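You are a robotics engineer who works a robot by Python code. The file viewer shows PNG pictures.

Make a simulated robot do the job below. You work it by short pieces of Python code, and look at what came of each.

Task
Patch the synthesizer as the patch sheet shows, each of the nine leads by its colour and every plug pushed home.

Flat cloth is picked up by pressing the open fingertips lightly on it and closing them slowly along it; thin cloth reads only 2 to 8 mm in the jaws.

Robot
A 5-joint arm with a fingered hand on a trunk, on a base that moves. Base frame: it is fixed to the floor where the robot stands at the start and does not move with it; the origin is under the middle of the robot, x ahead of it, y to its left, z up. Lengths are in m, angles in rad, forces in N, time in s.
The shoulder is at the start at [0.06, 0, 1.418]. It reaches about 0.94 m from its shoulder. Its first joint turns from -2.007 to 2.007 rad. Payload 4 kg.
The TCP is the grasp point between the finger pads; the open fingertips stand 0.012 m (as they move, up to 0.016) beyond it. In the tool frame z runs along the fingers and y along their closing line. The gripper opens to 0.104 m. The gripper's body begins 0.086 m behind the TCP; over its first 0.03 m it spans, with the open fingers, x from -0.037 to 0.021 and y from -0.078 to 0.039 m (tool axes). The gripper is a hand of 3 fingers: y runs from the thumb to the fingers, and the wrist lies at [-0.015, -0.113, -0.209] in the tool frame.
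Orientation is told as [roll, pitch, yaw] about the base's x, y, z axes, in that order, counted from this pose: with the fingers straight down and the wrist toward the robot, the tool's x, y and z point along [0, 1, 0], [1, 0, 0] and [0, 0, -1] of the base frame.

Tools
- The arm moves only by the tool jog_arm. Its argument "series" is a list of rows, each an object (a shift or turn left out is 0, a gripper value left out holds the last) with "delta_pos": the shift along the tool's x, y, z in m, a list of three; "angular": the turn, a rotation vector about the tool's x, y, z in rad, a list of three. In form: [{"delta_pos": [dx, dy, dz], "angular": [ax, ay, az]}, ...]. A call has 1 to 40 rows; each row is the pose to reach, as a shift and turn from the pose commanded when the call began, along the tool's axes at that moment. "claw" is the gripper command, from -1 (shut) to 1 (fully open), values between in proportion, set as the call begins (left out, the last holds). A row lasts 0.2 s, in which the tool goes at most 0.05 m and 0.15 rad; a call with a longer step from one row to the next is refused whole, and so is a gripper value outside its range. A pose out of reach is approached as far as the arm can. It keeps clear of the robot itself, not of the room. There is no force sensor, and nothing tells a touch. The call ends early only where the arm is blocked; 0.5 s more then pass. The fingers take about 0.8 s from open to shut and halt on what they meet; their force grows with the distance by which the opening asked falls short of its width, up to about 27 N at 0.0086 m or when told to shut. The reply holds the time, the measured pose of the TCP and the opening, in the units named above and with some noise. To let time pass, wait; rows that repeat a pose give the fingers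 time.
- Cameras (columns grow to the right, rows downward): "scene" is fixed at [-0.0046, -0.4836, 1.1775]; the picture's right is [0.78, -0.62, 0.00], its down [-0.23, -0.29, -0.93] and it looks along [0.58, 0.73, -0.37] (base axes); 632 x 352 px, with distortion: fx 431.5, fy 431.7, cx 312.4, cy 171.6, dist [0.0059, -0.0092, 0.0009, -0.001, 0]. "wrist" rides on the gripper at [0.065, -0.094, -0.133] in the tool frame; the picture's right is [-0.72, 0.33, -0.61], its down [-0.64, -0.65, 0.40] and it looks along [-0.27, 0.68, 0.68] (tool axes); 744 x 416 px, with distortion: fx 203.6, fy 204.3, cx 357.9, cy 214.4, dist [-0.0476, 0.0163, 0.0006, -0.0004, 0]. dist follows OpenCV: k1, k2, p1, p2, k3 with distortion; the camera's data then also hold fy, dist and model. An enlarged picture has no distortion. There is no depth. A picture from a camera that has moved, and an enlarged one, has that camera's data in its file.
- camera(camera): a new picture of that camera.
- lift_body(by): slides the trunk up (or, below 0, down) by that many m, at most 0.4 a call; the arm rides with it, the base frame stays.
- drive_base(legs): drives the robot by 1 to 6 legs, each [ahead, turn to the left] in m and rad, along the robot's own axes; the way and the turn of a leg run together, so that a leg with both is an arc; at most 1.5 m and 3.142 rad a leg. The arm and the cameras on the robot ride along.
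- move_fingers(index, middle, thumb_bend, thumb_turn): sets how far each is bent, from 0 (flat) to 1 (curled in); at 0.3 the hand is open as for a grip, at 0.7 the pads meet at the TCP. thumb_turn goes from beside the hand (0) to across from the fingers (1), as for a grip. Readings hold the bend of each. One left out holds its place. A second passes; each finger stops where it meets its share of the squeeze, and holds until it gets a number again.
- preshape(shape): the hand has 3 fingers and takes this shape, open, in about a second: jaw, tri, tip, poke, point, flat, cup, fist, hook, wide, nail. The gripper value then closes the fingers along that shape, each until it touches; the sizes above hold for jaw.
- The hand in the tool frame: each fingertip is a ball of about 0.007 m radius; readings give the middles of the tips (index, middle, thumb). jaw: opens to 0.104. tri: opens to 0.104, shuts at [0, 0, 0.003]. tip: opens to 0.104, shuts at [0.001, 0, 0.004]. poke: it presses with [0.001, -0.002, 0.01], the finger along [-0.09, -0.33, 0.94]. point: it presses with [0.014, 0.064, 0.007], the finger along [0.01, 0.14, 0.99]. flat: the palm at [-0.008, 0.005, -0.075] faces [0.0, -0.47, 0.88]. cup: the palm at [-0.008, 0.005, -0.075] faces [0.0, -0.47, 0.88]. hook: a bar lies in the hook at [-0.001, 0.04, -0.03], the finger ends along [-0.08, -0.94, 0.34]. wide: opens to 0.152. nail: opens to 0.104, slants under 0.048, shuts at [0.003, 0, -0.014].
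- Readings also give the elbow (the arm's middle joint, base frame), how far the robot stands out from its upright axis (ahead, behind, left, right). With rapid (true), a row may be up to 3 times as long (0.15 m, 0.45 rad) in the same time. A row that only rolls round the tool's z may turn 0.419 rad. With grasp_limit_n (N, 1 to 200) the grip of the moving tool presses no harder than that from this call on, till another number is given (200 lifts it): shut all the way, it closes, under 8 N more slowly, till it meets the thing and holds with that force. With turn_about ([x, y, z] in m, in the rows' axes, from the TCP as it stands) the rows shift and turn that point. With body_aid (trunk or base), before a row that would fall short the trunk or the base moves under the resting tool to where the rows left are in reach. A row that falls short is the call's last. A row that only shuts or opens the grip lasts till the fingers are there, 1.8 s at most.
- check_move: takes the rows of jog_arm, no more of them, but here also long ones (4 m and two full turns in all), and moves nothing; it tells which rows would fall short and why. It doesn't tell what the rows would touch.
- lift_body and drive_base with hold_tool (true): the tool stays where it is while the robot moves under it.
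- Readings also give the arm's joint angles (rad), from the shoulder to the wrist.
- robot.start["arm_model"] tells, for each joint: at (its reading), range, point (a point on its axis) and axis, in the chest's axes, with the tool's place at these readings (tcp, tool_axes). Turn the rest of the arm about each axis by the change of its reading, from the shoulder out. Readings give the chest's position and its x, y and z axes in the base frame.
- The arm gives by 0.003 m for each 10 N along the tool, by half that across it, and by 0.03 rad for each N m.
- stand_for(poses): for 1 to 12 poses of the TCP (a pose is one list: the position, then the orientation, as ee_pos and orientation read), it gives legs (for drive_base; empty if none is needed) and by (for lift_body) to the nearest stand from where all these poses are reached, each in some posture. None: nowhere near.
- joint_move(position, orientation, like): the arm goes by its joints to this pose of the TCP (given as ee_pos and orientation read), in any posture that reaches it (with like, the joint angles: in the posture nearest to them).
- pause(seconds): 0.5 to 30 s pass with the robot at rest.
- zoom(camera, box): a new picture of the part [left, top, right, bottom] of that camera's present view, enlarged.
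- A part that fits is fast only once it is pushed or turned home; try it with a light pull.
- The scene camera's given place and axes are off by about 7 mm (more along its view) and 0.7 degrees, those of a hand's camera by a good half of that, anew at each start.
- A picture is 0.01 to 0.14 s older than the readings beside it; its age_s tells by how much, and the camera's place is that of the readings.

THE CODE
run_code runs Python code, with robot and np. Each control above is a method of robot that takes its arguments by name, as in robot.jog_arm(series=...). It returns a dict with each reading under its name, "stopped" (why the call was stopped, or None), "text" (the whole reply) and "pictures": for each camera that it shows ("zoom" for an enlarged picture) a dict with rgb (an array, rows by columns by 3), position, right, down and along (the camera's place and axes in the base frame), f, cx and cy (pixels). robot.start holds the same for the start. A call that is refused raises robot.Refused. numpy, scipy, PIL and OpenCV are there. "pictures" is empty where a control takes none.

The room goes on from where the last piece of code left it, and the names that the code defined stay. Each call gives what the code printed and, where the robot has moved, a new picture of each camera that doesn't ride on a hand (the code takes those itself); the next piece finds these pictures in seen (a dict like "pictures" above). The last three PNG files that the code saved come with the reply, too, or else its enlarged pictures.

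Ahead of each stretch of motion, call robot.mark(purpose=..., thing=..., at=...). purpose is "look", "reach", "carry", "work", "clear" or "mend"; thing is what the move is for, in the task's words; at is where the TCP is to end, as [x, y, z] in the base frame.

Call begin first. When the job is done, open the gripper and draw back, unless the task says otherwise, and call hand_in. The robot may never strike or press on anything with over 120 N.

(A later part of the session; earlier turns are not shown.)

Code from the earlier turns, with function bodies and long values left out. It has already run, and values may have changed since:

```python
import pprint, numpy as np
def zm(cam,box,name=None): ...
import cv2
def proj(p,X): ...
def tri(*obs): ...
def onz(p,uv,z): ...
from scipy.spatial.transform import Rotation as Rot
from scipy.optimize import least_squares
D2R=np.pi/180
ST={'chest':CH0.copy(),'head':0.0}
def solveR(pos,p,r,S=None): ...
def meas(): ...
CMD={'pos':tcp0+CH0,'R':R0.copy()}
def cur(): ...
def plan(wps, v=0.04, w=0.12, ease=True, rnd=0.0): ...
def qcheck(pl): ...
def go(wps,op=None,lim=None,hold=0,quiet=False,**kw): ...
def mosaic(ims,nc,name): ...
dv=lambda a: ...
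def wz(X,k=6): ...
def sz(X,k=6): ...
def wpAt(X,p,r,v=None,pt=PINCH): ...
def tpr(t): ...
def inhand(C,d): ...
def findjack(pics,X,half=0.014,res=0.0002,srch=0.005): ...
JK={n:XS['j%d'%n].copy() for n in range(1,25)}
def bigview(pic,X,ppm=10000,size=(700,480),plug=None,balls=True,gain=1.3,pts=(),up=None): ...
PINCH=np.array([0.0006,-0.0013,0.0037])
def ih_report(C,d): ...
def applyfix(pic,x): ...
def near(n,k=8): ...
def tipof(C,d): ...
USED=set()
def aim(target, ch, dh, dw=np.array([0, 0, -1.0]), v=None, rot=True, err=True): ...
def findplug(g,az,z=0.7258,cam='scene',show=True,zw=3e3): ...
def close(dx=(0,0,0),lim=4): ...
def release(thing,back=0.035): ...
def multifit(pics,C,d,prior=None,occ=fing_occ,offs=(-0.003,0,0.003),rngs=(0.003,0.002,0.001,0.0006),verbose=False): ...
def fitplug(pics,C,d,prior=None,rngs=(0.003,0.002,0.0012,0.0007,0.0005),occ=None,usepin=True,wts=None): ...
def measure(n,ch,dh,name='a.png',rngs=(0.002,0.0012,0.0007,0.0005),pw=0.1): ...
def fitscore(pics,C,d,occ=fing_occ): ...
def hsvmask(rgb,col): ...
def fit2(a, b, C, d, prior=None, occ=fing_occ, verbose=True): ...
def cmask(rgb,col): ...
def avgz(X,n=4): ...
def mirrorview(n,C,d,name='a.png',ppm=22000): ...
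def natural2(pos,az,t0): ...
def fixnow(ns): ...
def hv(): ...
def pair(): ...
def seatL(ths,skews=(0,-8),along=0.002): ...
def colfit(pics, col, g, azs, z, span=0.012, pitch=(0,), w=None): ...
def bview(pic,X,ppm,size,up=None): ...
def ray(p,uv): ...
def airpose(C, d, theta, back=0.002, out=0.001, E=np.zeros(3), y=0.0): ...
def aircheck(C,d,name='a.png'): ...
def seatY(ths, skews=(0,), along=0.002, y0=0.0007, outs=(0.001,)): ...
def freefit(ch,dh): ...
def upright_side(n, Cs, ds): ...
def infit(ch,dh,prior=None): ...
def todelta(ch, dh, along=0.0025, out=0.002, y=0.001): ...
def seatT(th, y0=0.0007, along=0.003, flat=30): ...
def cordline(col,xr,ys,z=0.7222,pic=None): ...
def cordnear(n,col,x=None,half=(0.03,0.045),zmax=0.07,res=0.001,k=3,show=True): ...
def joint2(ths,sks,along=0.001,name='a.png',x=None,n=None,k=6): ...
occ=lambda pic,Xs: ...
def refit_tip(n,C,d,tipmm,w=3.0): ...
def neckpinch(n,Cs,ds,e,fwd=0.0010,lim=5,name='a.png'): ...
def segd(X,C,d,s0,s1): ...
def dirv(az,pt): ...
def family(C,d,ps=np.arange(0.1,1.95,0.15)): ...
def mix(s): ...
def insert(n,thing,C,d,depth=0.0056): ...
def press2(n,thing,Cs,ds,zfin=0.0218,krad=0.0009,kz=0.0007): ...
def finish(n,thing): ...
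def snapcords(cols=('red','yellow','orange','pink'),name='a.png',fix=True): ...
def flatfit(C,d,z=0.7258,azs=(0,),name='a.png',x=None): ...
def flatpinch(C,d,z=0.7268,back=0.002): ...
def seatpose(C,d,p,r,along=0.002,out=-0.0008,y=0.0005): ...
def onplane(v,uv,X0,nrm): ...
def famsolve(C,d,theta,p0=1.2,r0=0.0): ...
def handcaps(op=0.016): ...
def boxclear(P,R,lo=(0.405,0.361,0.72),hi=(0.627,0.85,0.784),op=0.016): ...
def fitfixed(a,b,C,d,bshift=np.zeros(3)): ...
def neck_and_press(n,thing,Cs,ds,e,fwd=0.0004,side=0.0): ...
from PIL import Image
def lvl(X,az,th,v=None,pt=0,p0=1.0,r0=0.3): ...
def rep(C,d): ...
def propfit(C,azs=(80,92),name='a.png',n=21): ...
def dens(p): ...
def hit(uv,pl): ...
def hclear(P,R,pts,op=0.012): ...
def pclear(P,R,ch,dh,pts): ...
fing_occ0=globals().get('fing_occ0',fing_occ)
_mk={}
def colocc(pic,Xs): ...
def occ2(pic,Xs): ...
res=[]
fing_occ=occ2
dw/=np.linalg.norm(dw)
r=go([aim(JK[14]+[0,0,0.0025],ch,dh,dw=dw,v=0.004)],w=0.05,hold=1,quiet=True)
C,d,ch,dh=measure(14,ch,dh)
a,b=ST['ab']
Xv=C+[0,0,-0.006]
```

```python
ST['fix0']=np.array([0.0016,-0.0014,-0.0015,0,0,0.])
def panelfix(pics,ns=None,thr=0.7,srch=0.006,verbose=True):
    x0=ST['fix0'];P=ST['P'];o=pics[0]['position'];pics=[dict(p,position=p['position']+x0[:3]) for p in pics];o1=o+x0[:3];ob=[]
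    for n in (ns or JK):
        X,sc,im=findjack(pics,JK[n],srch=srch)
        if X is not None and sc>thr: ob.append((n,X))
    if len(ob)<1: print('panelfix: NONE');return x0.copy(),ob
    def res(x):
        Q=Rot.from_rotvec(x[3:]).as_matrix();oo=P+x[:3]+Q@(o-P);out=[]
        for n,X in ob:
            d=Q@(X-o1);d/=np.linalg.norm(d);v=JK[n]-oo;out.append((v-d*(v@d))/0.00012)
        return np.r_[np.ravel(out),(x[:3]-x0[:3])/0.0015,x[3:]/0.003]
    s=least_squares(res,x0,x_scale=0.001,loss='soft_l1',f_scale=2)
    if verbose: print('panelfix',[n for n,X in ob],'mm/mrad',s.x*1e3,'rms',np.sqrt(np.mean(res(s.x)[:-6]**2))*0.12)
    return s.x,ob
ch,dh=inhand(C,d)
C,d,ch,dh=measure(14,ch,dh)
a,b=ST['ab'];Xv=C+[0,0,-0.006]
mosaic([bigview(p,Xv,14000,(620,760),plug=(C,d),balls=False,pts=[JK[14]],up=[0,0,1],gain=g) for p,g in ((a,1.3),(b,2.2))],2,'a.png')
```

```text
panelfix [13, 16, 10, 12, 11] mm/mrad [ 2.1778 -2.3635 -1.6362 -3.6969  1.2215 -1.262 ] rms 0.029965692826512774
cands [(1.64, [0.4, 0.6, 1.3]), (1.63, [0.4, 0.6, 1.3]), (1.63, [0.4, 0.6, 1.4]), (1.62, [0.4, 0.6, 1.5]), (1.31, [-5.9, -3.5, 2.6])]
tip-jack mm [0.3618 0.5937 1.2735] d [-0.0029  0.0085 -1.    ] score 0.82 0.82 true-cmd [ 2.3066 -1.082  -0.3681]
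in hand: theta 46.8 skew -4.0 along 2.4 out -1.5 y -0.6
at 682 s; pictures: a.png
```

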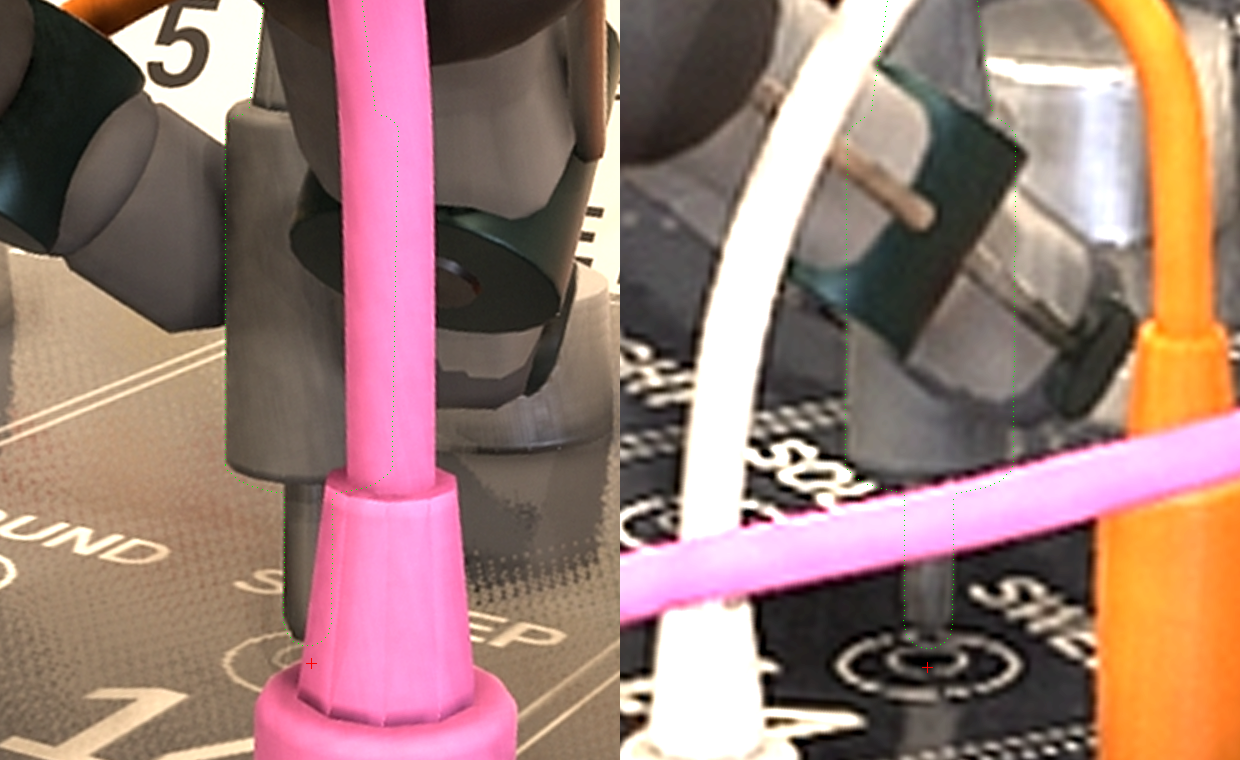

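```python
C=C+np.array([-0.0002,-0.0002,0.0007]);print((tipof(C,d)-JK[14])*1e3)
Cs,ds,e=insert(14,'grey lead, left plug',C,d)
```

```text
[0.1618 0.3937 1.9735]
t 682.9 stopped None open 0.0062 bend [0.67, 0.99, 0.67, 1.0] chest [0.0419, 0.1533, 1.2808]
 cmd [0.5031 0.551  0.8058] meas [0.5021 0.552  0.8083] err mm [-1.0019  1.0107  2.4988] rot mrad [ 3.5092  6.2064 -0.0072] ee-meas [ 0.9217 -0.6968 -1.0989]
 tips [[0.0006, 0.0104, 0.0046], [-0.0086, -0.0018, -0.0563], [0.0001, -0.0124, 0.0026]]
panelfix [13, 16, 10, 12, 11] mm/mrad [ 3.4012 -1.9192 -1.5778 -2.2047  0.6759 -1.136 ] rms 0.028114985578251612
cands [(1.78, [-0.033, -0.018]), (1.78, [-0.032, -0.016]), (1.78, [-0.032, -0.017]), (1.78, [-0.031, -0.016]), (1.78, [-0.031, -0.016]), (1.78, [-0.033, -0.018]), (1.78, [-0.026, -0.013])]
gap mm 9.8 lean [-0.0331 -0.0178 -0.9993] C-jack [ 0.7923  0.4404 22.5127]
in hand: theta 48.6 skew -5.5 along 1.1 out -1.0 y -0.3
panelfix [13, 16, 10, 18, 12, 21, 11, 23] mm/mrad [ 2.7414 -1.5583 -0.9768 -1.2863  0.9634 -2.3673] rms 0.026494223485556048
cands [(1.61, [-0.004, -0.014]), (1.61, [-0.004, -0.015]), (1.61, [-0.004, -0.015]), (1.61, [-0.004, -0.015]), (1.61, [-0.005, -0.015]), (1.61, [-0.003, -0.014]), (1.61, [-0.003, -0.014])]
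gap mm 10.1 lean [-0.0035 -0.0143 -0.9999] C-jack [ 0.1881  0.4158 22.7617]
neck err: fwd -0.8 side 0.1 up 0.1
at 685 s; pictures: scene, b.png, a.png
```

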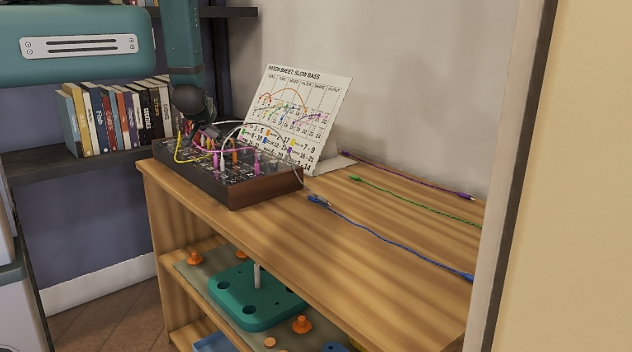

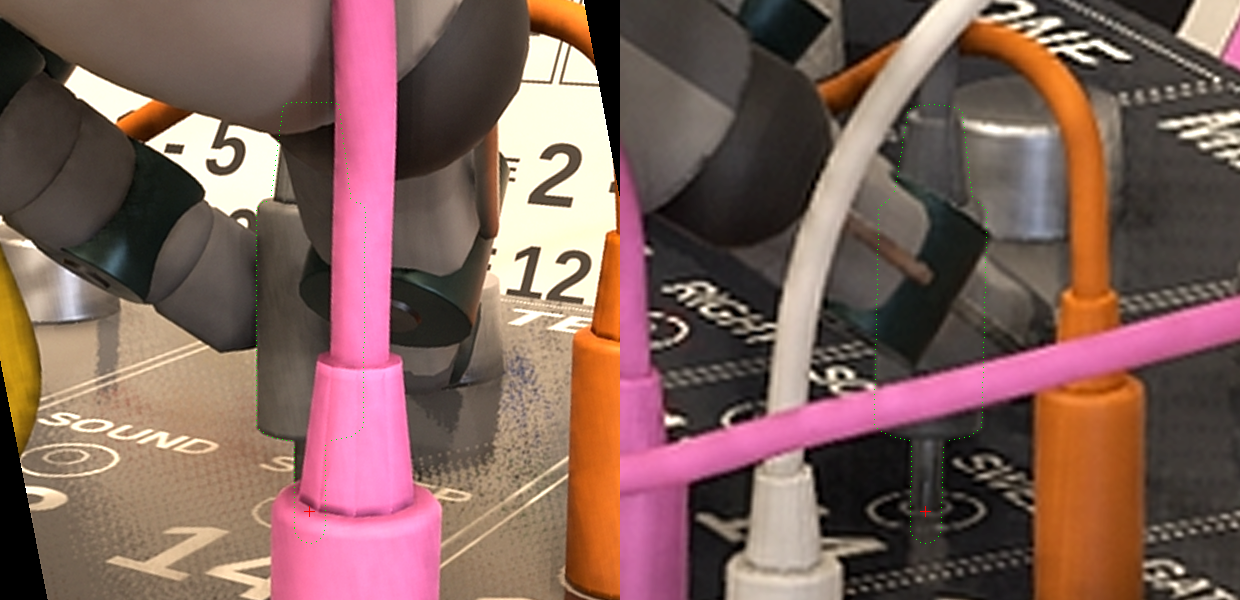

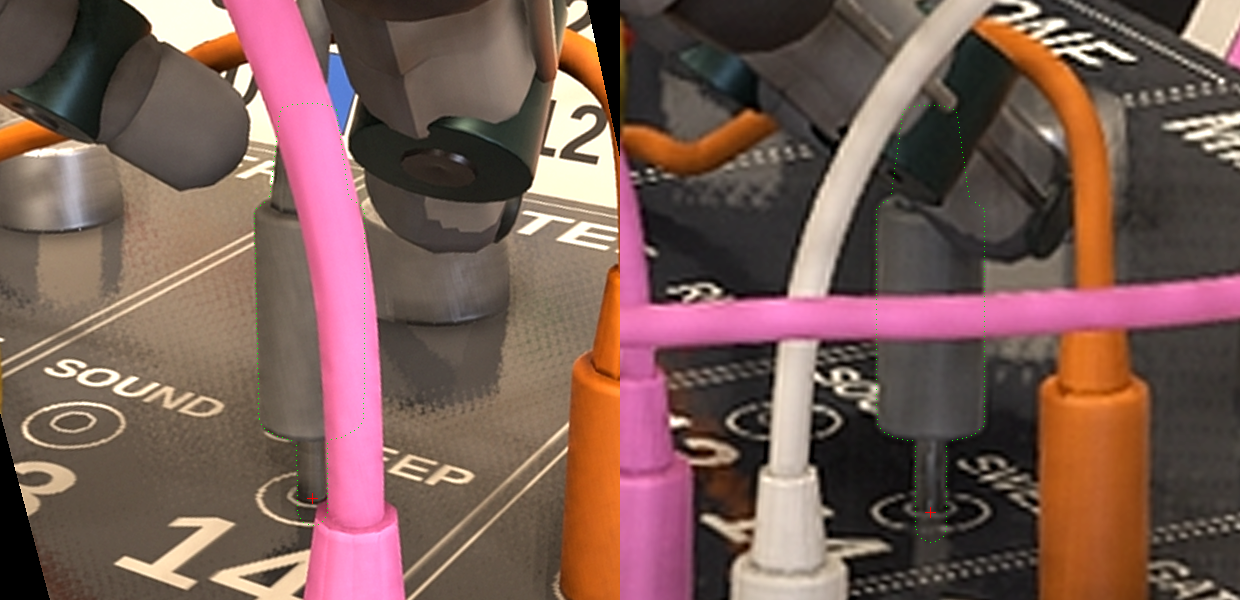

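```python
Cs,ds,e=neck_and_press(14,'grey lead, left plug',Cs,ds,e+[0,0,0.0008]-0.0007*ST['R'][:,1],fwd=0.0008,side=0.0009)
```

```text
neck pinch 17.7 [[0.0017, 0.0074, 0.0055], [-0.0078, -0.0043, -0.052], [-0.0004, -0.0103, 0.0028]]
panelfix [13, 16, 10, 18, 12, 21, 11, 23] mm/mrad [ 2.6467 -1.5801 -0.9899 -1.2583  0.9274 -2.3607] rms 0.026168476729302278
cands [(1.58, [-0.024, -0.003]), (1.58, [-0.023, -0.003]), (1.58, [-0.023, -0.003]), (1.58, [-0.023, -0.003]), (1.58, [-0.023, -0.003]), (1.07, [0.155, 0.106]), (1.05, [0.158, 0.109])]
gap mm 10.1 lean [-0.0236 -0.0028 -0.9997] C-jack [ 0.6093  0.0249 22.8152]
neck err: fwd 0.0 side -0.7 up 0.0
None [[0.0017, 0.0074, 0.0055], [-0.0084, -0.0038, -0.0539], [-0.002, -0.0101, 0.0035]]
pinch-jack [-0.5392 -0.1651 29.173 ] true-cmd [2.462  0.3447 6.7303] chest tilt 0.0011 0.0005
deflection 7.4 pinch height 29.2
pinch-jack [-1.837  -1.1073 34.0986] true-cmd [ 1.1923 -0.5716  0.2992] chest tilt -0.0001 -0.0005
at 691 s; pictures: scene, b.png, a.png
```

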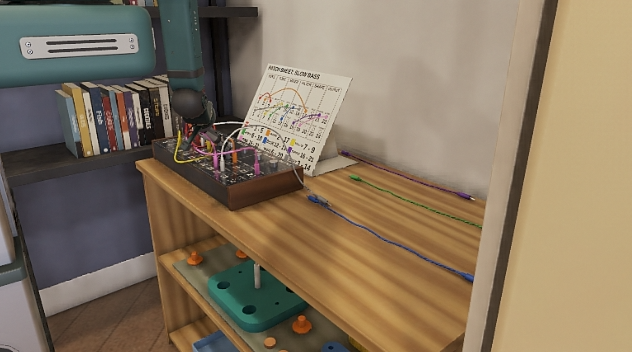

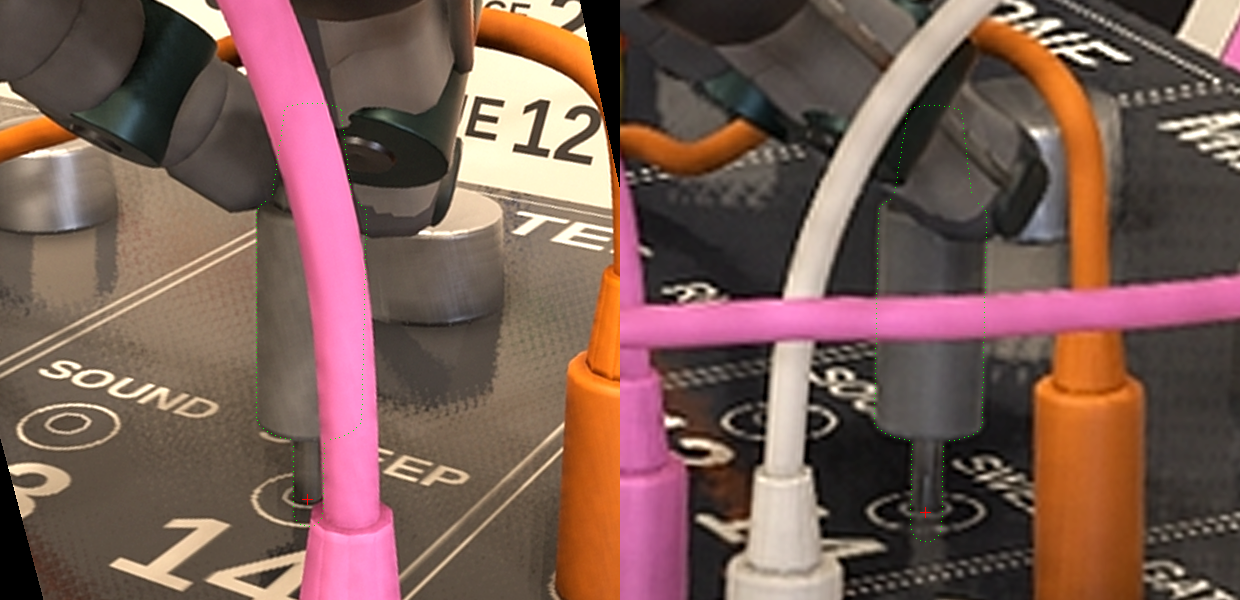

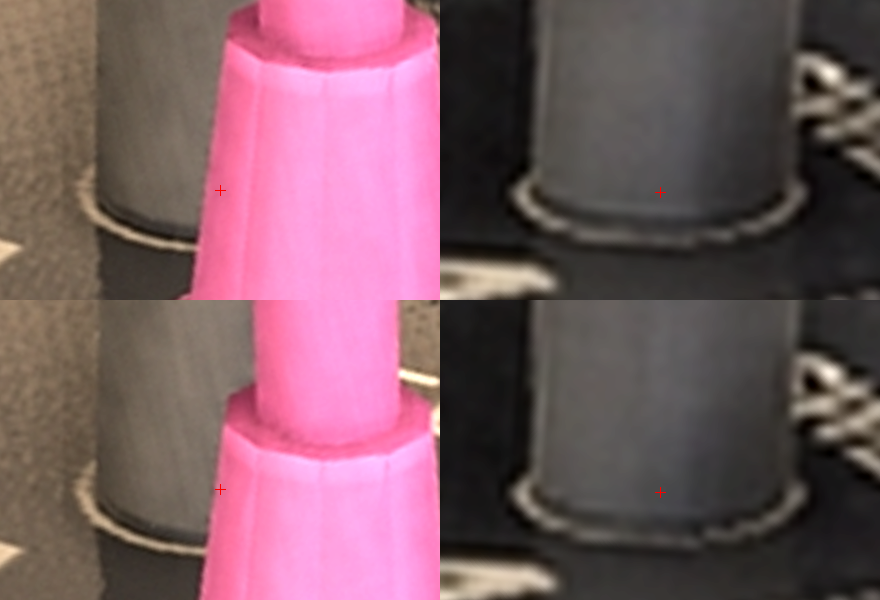

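```python
r=release('grey lead, left plug in jack 14',0.022)
z=zm('scene',[120,80,340,230],'b.png')
Xh=np.array([0.60,0.29,0.735]);b=sz(Xh,5);vb=bview(b,Xh,4000,(800,520),up=[0,0,1])
Image.fromarray(np.clip(vb['rgb']*1.2,0,255).astype(np.uint8)).save('a.png')
Image.fromarray(robot.camera(camera='wrist')['pictures']['wrist']['rgb']).resize((1488,832),Image.LANCZOS).save('c.png')
```

```text
at 692 s; pictures: scene, b.png, a.png, c.png
```

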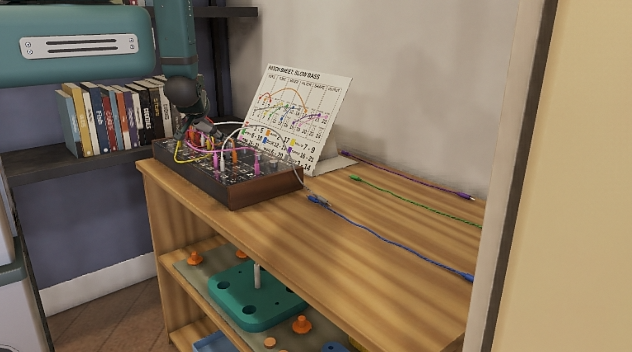

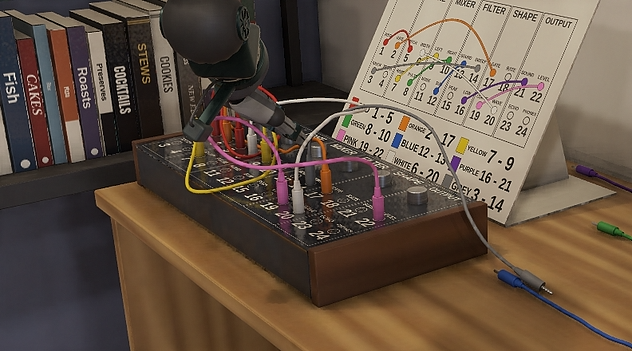

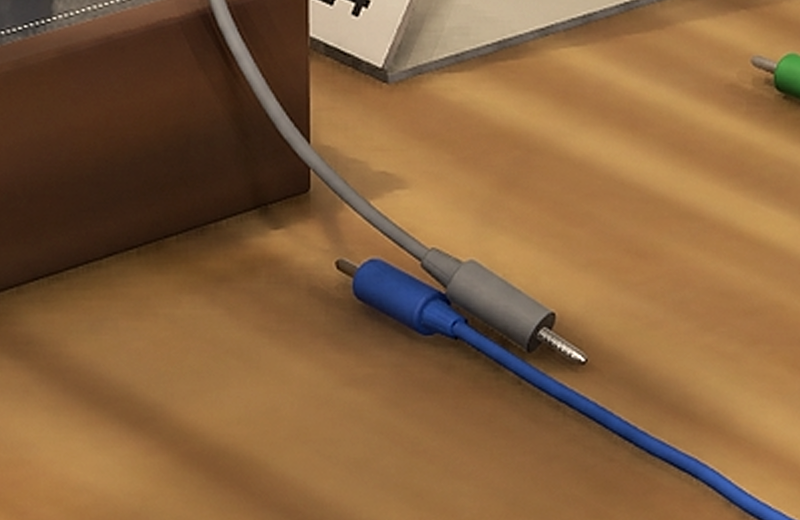

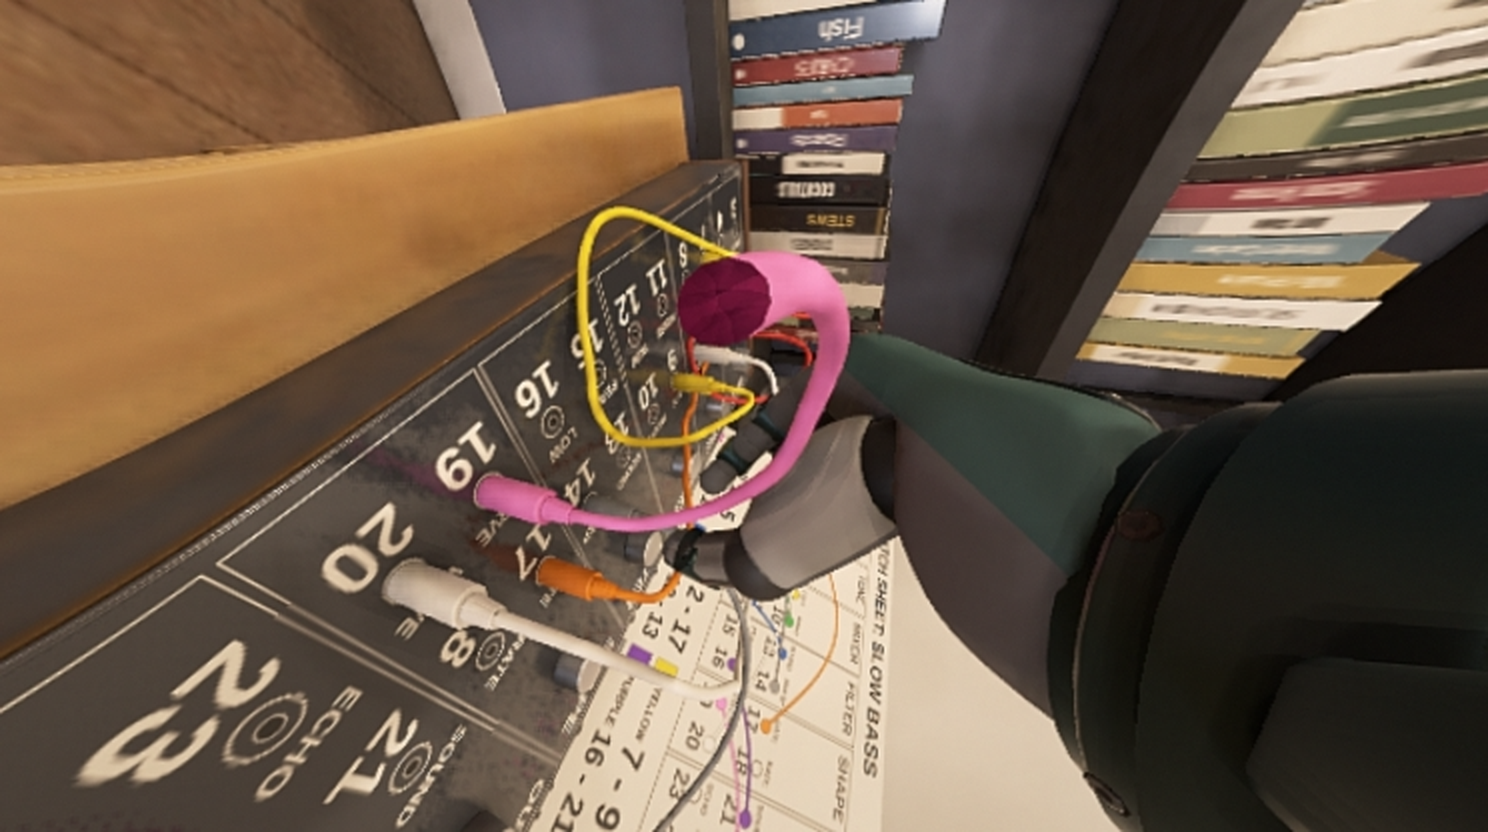

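```python
b=sz(np.array([0.607,0.27,0.727]),6);ST['occcols']=()
print(onz(vb,(585,358),0.7225),onz(vb,(425,257),0.732),onz(vb,(500,310),0.7265))
res=[]
for pt in (0,-6,-12):
    C0=onz(vb,(500,306),0.7262+0.0127*np.sin(-pt*D2R));d0=dirv(-85,pt)
    pr=lambda C,d:[(min(C[2]+0.0127*d[2]-0.006*np.hypot(*d[:2]),tipof(C,d)[2]-0.001)-0.7198)*5e3]
    C1,d1=multifit([b],C0,d0,prior=pr,occ=None);res.append((fitscore([b],C1,d1,None),C1,d1));print(res[-1][0],end=' ');rep(C1,d1)
s,CG,dG=max(res,key=lambda t:t[0])
CB,dB,imB=findplug(onz(vb,(395,296),0.7258),89)
print('blue cord',[np.round(onz(vb,uv,0.7218),4) for uv in ((470,333),(520,368),(580,405),(640,438),(710,473))])
mosaic([bigview(b,CG,7000,(620,460),plug=(CG,dG),balls=False,up=[0,0,1]),bigview(b,CB,7000,(620,460),plug=(CB,dB),balls=False,up=[0,0,1])],2,'a.png')
```

```text
[0.6167 0.238  0.7225] [0.6102 0.2928 0.732 ] [0.6125 0.2657 0.7265]
0.876400831652351 [0.6117 0.2646 0.7285] az -80.2 pitch -13.2 neck end [0.6078 0.2873 0.7339] tip [0.616  0.2395 0.7225]
0.870390618171068 [0.6108 0.2633 0.7292] az -75.2 pitch -16.8 neck end [0.605  0.2853 0.736 ] tip [0.6172 0.2391 0.7216]
0.8725397528226758 [0.6108 0.2634 0.7292] az -75.3 pitch -16.7 neck end [0.605  0.2853 0.736 ] tip [0.6171 0.2391 0.7216]
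plug [0.5994 0.289  0.7255] az 88.7 pitch -0.5 rel 73.2 D 0.516
blue cord [array([0.6045, 0.2676, 0.7218]), array([0.6015, 0.2446, 0.7218]), array([0.5998, 0.22  , 0.7218]), array([0.5996, 0.1978, 0.7218]), array([0.6005, 0.1742, 0.7218])]
at 692 s; pictures: a.png
```

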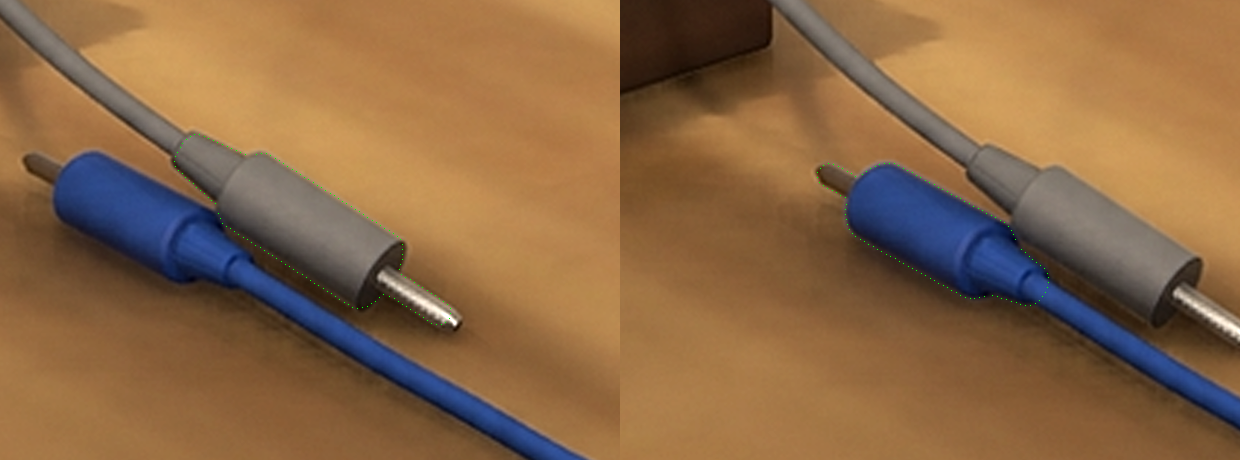

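```python
CG=np.array([0.6112,0.2640,0.7290]);dG=dirv(-78,-15);NG=CG-0.0237*dG;print(NG)
for uv in ((415,250),(390,232),(360,207),(330,180),(300,147),(270,105),(240,55),(220,10)):
    X=onplane(vb,uv,NG,dv(11));print(uv,np.round(X,4),'s %.3f'%np.linalg.norm(X-NG))
Xc=np.array([0.6025,0.306,0.743])
for pt in (-24,-30):
    print(pt);fam=family(Xc,dirv(-79,pt),ps=np.arange(0.9,1.8,0.15))
```

```text
[0.6064 0.2864 0.7351]
(415, 250) [0.6055 0.291  0.7359] s 0.005
(390, 232) [0.604  0.2991 0.7384] s 0.013
(360, 207) [0.6021 0.309  0.7424] s 0.024
(330, 180) [0.6001 0.3189 0.747 ] s 0.035
(300, 147) [0.5982 0.3289 0.7533] s 0.047
(270, 105) [0.5962 0.3389 0.7621] s 0.060
(240, 55) [0.5943 0.3489 0.7731] s 0.074
(220, 10) [0.593  0.3555 0.7837] s 0.086
-24
p 0.90 r 0.10 theta -70 y [0.98 0.18 0.02] z [ 0.01  0.07 -1.  ] 
p 1.05 r 0.03 theta -67 y [ 0.96  0.24 -0.12] z [-0.12 -0.02 -0.99] 
p 1.20 r -0.05 theta -64 y [ 0.91  0.3  -0.27] z [-0.25 -0.1  -0.96] 
p 1.35 r -0.13 theta -62 y [ 0.84  0.35 -0.41] z [-0.37 -0.19 -0.91] 
p 1.50 r -0.21 theta -60 y [ 0.74  0.39 -0.55] z [-0.47 -0.27 -0.84] 
p 1.65 r -0.29 theta -59 y [ 0.62  0.42 -0.66] z [-0.56 -0.35 -0.75] 
-30
p 0.90 r 0.11 theta -64 y [0.98 0.18 0.02] z [ 0.01  0.07 -1.  ] 
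p 1.05 r 0.01 theta -60 y [ 0.96  0.26 -0.12] z [-0.12 -0.03 -0.99] 
p 1.20 r -0.10 theta -57 y [ 0.9   0.34 -0.27] z [-0.24 -0.13 -0.96] 
p 1.35 r -0.20 theta -54 y [ 0.82  0.4  -0.42] z [-0.35 -0.23 -0.91] 
p 1.50 r -0.30 theta -52 y [ 0.7   0.46 -0.55] z [-0.44 -0.32 -0.84] 
p 1.65 r -0.40 theta -51 y [ 0.57  0.5  -0.66] z [-0.52 -0.4  -0.75]
at 692 s; pictures: none, as the robot has not moved
```

```python
Xc=np.array([0.6024,0.307,0.7416]);dc=dirv(-79,-21);pg,rg=famsolve(Xc,dc,-68*D2R,1.1,0.0);print(pg,rg)
wg=wpAt(Xc,pg,rg);Rg=solveR(*wg)[0];print(Rg[:,1],Rg[:,2],boxclear(wg[0],Rg,op=0.018))
robot.mark(purpose='reach',thing='grey lead, right end',at=[float(v) for v in wg[0]])
P_,p_,r_=cur()
W=[(P_+[-0.008,0.003,0.06],p_,r_,0.035),(np.array([0.482,0.535,0.955]),0.72,-0.68,0.045),(np.array([0.52,0.42,0.955]),0.92,-0.25,0.048),(np.array([0.578,0.315,0.86]),pg,rg,0.048),(wg[0]-Rg[:,2]*0.05,pg,rg,0.04),(wg[0]-Rg[:,2]*0.020,pg,rg,0.02)]
r=go(W,w=0.13,rnd=0.9,op=0.014,lim=4,hold=1,quiet=True);print(r['t'],r['fingertips'])
P,R=meas();ST['P'],ST['R']=P,R
Xv=np.array([0.607,0.288,0.735]);a=wz(Xv,4);b=sz(Xv,6)
C,d,Cs_,ds_=fit2(a,b,CG,dG)
va=bview(a,Xv,6000,(620,560),up=[0,0,1]);vb=bview(b,Xv,6000,(620,560),up=[0,0,1])
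mosaic([bigview(p,Xv,6000,(620,560),plug=(c_,d_),up=[0,0,1],pts=[Xc]) for p,c_,d_ in zip((a,b),Cs_,ds_)],2,'a.png')
z=zm('scene',[120,80,340,230],'b.png')
```

```text
1.164208986360583 -0.01517201914203355
[ 0.9321  0.2739 -0.237 ] [-0.2256 -0.0727 -0.9715] [50.1 46.3 48.2 46.5 38.4 31.8 30.3 49.2 44.5]
696.9 [[0.0004, 0.0152, 0.0036], [-0.0098, -0.0038, -0.0472], [-0.0002, -0.0146, 0.0032]]
view score 0.82 [0.612  0.2617 0.7304] az -72.5 pitch -19.4
view score 0.89 [0.6112 0.2639 0.7287] az -76.1 pitch -16.3
joined [0.611  0.2622 0.7301] miss [1.2 1.2] az -73.0 pitch -18.4 tip [0.6183 0.2384 0.7218]
at 697 s; pictures: scene, a.png, b.png
```

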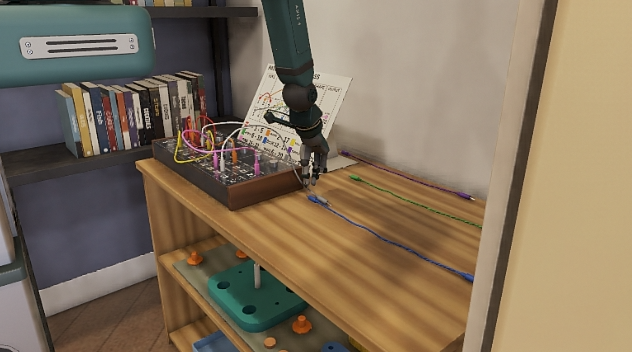

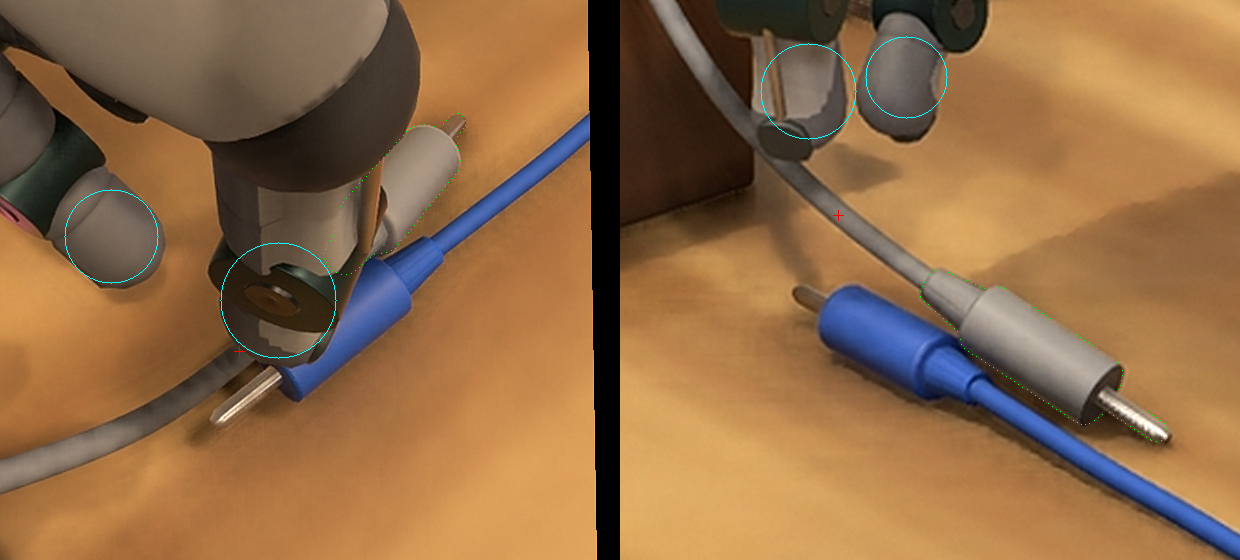

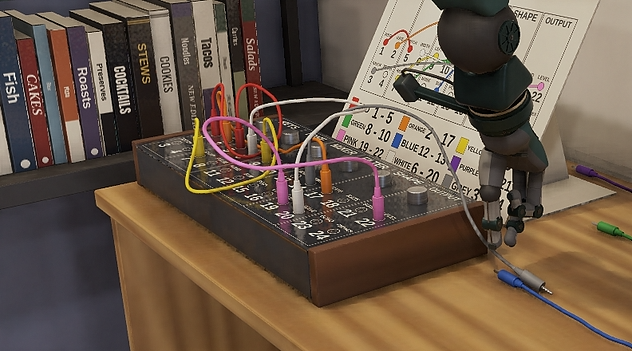

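```python
def curve3(va,uvs,vb,poly):
    pl_=dens(np.array(poly,float));out=[]
    for uv in uvs:
        o,dd=ray(va,uv);s=np.linspace(0.08,0.35,1400);X=o+np.outer(s,dd/np.linalg.norm(dd));D=np.linalg.norm(proj(vb,X)[:,None]-pl_[None],axis=2).min(1);out.append(X[D.argmin()])
    return np.array(out)
K=curve3(va,[(240,358),(200,386),(150,416),(100,440),(50,460)],vb,[(305,280),(270,256),(240,233),(205,203),(170,172),(130,128),(95,85),(60,35),(40,0)]);print(np.round(K,4))
dc=K[0]-K[2];dc/=np.linalg.norm(dc);print(np.arctan2(dc[1],dc[0])/D2R,np.arcsin(dc[2])/D2R)
Xc=K[0]-0.001*dc
wg=seatpose(Xc,dc,pg,rg,along=0.0,out=-0.0005,y=0.0)
r=go([wg+(0.008,)],hold=1,quiet=True)
P,R=meas();ST['P'],ST['R']=P,R;ih_report(Xc,dc)
a=wz(Xc,6);b=sz(Xc,6)
mosaic([bigview(p,Xc,8000,(620,520),pts=[Xc]) for p in (a,b)],2,'a.png')
```

```text
[[0.6003 0.3084 0.7442]
 [0.5998 0.3165 0.7467]
 [0.5994 0.3258 0.7508]
 [0.6002 0.3338 0.7535]
 [0.6021 0.3408 0.7543]]
-87.04500185512072 -20.746798922114422
planned theta -65.9 skew -7.8
in hand: theta -66.1 skew -7.6 along 0.0 out -0.9 y 0.7
at 698 s; pictures: scene, a.png
```

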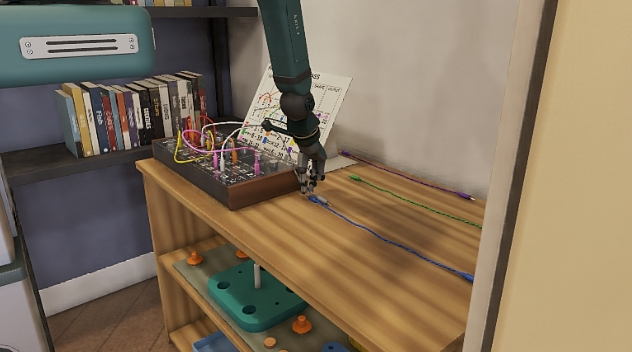

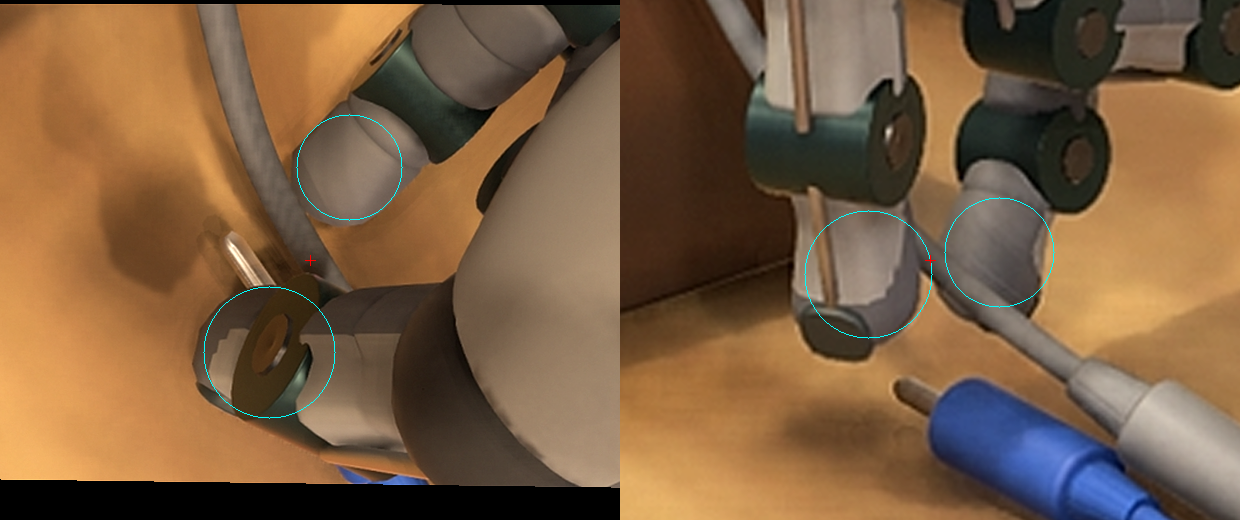

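```python
r=close(lim=5)
robot.mark(purpose='carry',thing='grey lead, right plug to jack 3',at=[float(v) for v in JK[3]+[0,0,0.07]])
P_,p_,r_=cur();X0=CMD['pos']+CMD['R']@PINCH;pe,re=tpr(62*D2R);print(pe,re)
W=[wpAt(X0+[0.002,0,0.015],*mix(0),0.012),wpAt([0.598,0.315,0.80],*mix(0.12),0.022),wpAt([0.585,0.335,0.85],*mix(0.3),0.022)]
r=go(W,op=0,lim=5,w=0.11,rnd=0.7,hold=1,quiet=True);print(r['t'],r['fingertips'])
P,R=meas();ST['P'],ST['R']=P,R;Xt=P+R@PINCH
d0=R@np.array([-np.sin(70*D2R),0,np.cos(70*D2R)]);Xv=Xt+0.03*d0;a=wz(Xv,4);b=sz(Xv,6)
va=bview(a,Xv,6000,(620,560),up=[0,0,1]);vb=bview(b,Xv,6000,(620,560),up=[0,0,1])
mosaic([bigview(p,Xv,6000,(620,560),up=[0,0,1],plug=(Xt+0.046*d0,d0)) for p in (a,b)],2,'a.png')
z=zm('scene',[120,60,380,230],'b.png')
```

```text
t 699.9 stopped None open 0.0 bend [0.69, 0.97, 0.7, 1.0] chest [0.0425, 0.1545, 1.2808]
 cmd [0.6014 0.309  0.7457] meas [0.6016 0.3095 0.7474] err mm [0.2556 0.5122 1.6547] rot mrad [0.5141 0.8839 0.6645] ee-meas [-2.1406  0.3608 -0.8614]
 tips [[0.0023, 0.005, 0.0045], [-0.0072, -0.0043, -0.0542], [-0.0004, -0.0059, 0.0024]]
0.38431046767657157 1.2611121117932838
702.3 [[0.0023, 0.005, 0.0045], [-0.0081, -0.0016, -0.0566], [-0.0004, -0.0059, 0.0024]]
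at 702 s; pictures: scene, a.png, b.png
```

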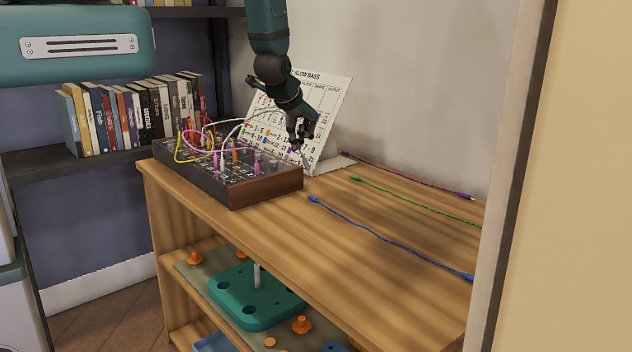

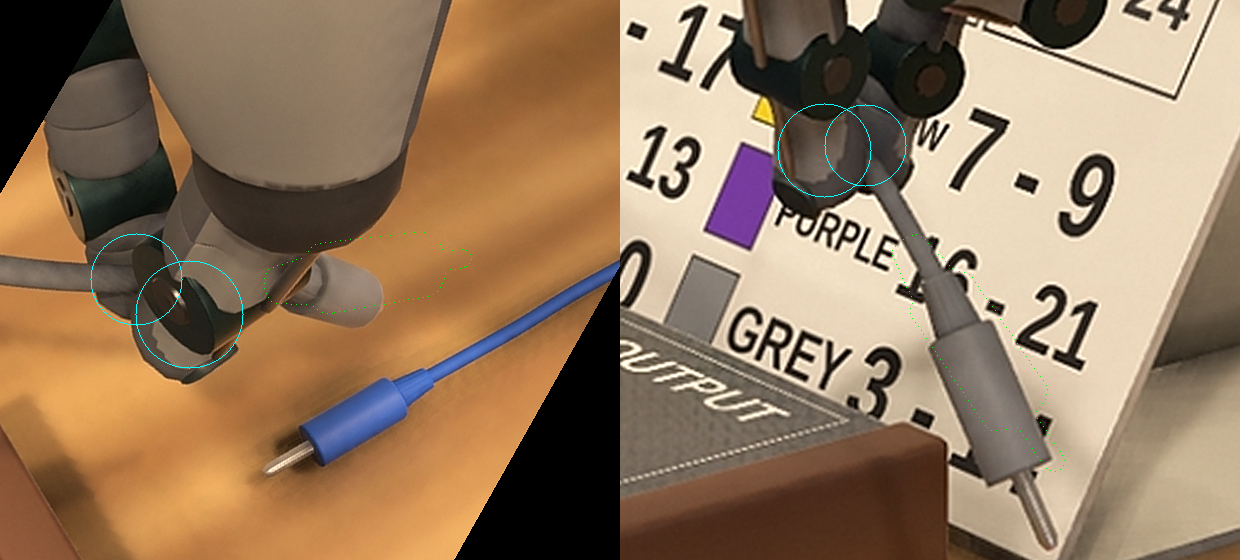

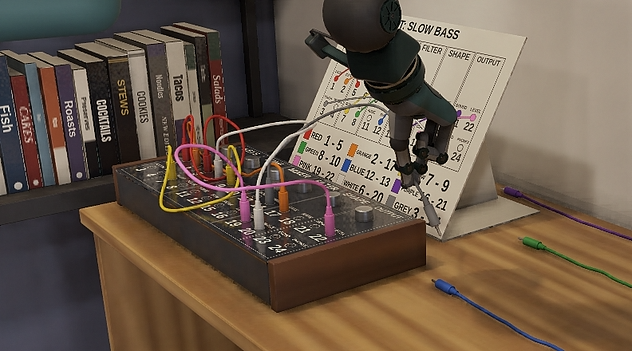

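```python
N,e1=tri((va,(290,283)),(vb,(930-620,270)));Q,e2=tri((va,(362,304)),(vb,(1020-620,468)));print(N,e1,Q,e2,np.linalg.norm(Q-N))
d0=(Q-N)/np.linalg.norm(Q-N);C0=Q-0.0127*d0
C,d,Cs_,ds_=fit2(a,b,C0,d0);C,d,Cs_,ds_=fit2(a,b,C,d);ch,dh=ih_report(C,d);print(ch-PINCH,dh)
mosaic([bigview(p,Xv,6000,(620,560),plug=(c_,d_),up=[0,0,1]) for p,c_,d_ in zip((a,b),Cs_,ds_)],2,'a.png')
```

```text
[0.5861 0.3141 0.8362] [np.float64(0.0005014936113499787), np.float64(0.0005014936113499987)] [0.5906 0.2952 0.8055] [np.float64(0.0005559315812952675), np.float64(0.0005559315812952103)] 0.03633531943147017
view score 0.93 [0.5908 0.3027 0.8166] az -80.3 pitch -57.8
view score 0.92 [0.5895 0.3013 0.8156] az -77.9 pitch -58.6
joined [0.591  0.3025 0.8152] miss [0.5 0.5] az -78.9 pitch -58.0 tip [0.5936 0.2889 0.793 ]
view score 0.95 [0.5912 0.3022 0.8154] az -79.2 pitch -57.8
view score 0.92 [0.5906 0.3027 0.8149] az -78.7 pitch -58.2
joined [0.5908 0.3024 0.8152] miss [0.4 0.4] az -79.1 pitch -57.9 tip [0.5935 0.2887 0.7931]
in hand: theta -44.3 skew 7.2 along 49.5 out -9.8 y 0.9
[-0.0412  0.0071  0.0282] [-0.6932  0.126   0.7097]
at 702 s; pictures: a.png
```

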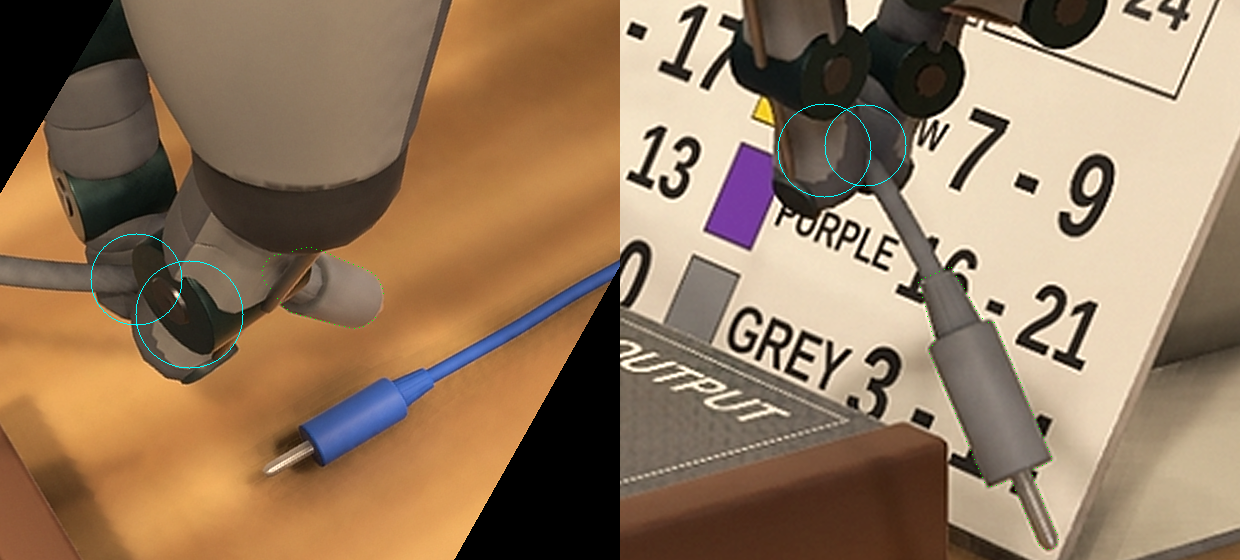

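```python
P_,p_,r_=cur();pe,re=tpr(57*D2R)
W=[wpAt([0.57,0.36,0.915],*mix(0.2),0.028),wpAt([0.53,0.42,0.965],*mix(0.5),0.03),wpAt([0.48,0.50,0.98],*mix(0.8),0.03),wpAt([0.45,0.59,0.975],*mix(1),0.03),wpAt([0.438,0.70,0.955],*mix(1),0.03),wpAt([0.438,0.785,0.925],*mix(1),0.025),wpAt([0.440,0.802,0.895],*mix(1),0.015)]
pl=plan(W,v=0.03,w=0.11,rnd=1.0);print(len(pl),qcheck(pl))
r=go(W,op=0,lim=5,v=0.03,w=0.11,rnd=1.0,hold=2,quiet=True);print(r['t'],r['opening'],r['fingertips'])
Image.fromarray(robot.camera(camera='wrist')['pictures']['wrist']['rgb']).resize((1488,832),Image.LANCZOS).save('c.png')
x=fixnow(near(3,12));Xt=ST['P']+ST['R']@PINCH
Xv=Xt+[0,0,-0.05];a=applyfix(wz(Xv,4),x);b=sz(Xv,6)
va=bview(a,Xv,4500,(620,620),up=[0,0,1]);vb=bview(b,Xv,4500,(620,620),up=[0,0,1])
mosaic([bigview(p,Xv,4500,(620,620),up=[0,0,1],plug=(Xt+[0,0,-0.05],np.array([0,0,-1.])),pts=[JK[3]]) for p in (a,b)],2,'a.png')
z=zm('scene',[100,60,300,200],'b.png')
```

```text
24 []
707.6 0.0 [[0.0023, 0.005, 0.0045], [-0.0081, -0.0016, -0.0566], [-0.0004, -0.0059, 0.0024]]
panelfix [3, 4, 11] mm/mrad [ 1.5678 -2.2604 -2.6661 -0.011   0.028   0.8617] rms 0.024131580623619413
at 708 s; pictures: scene, c.png, a.png, b.png
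```

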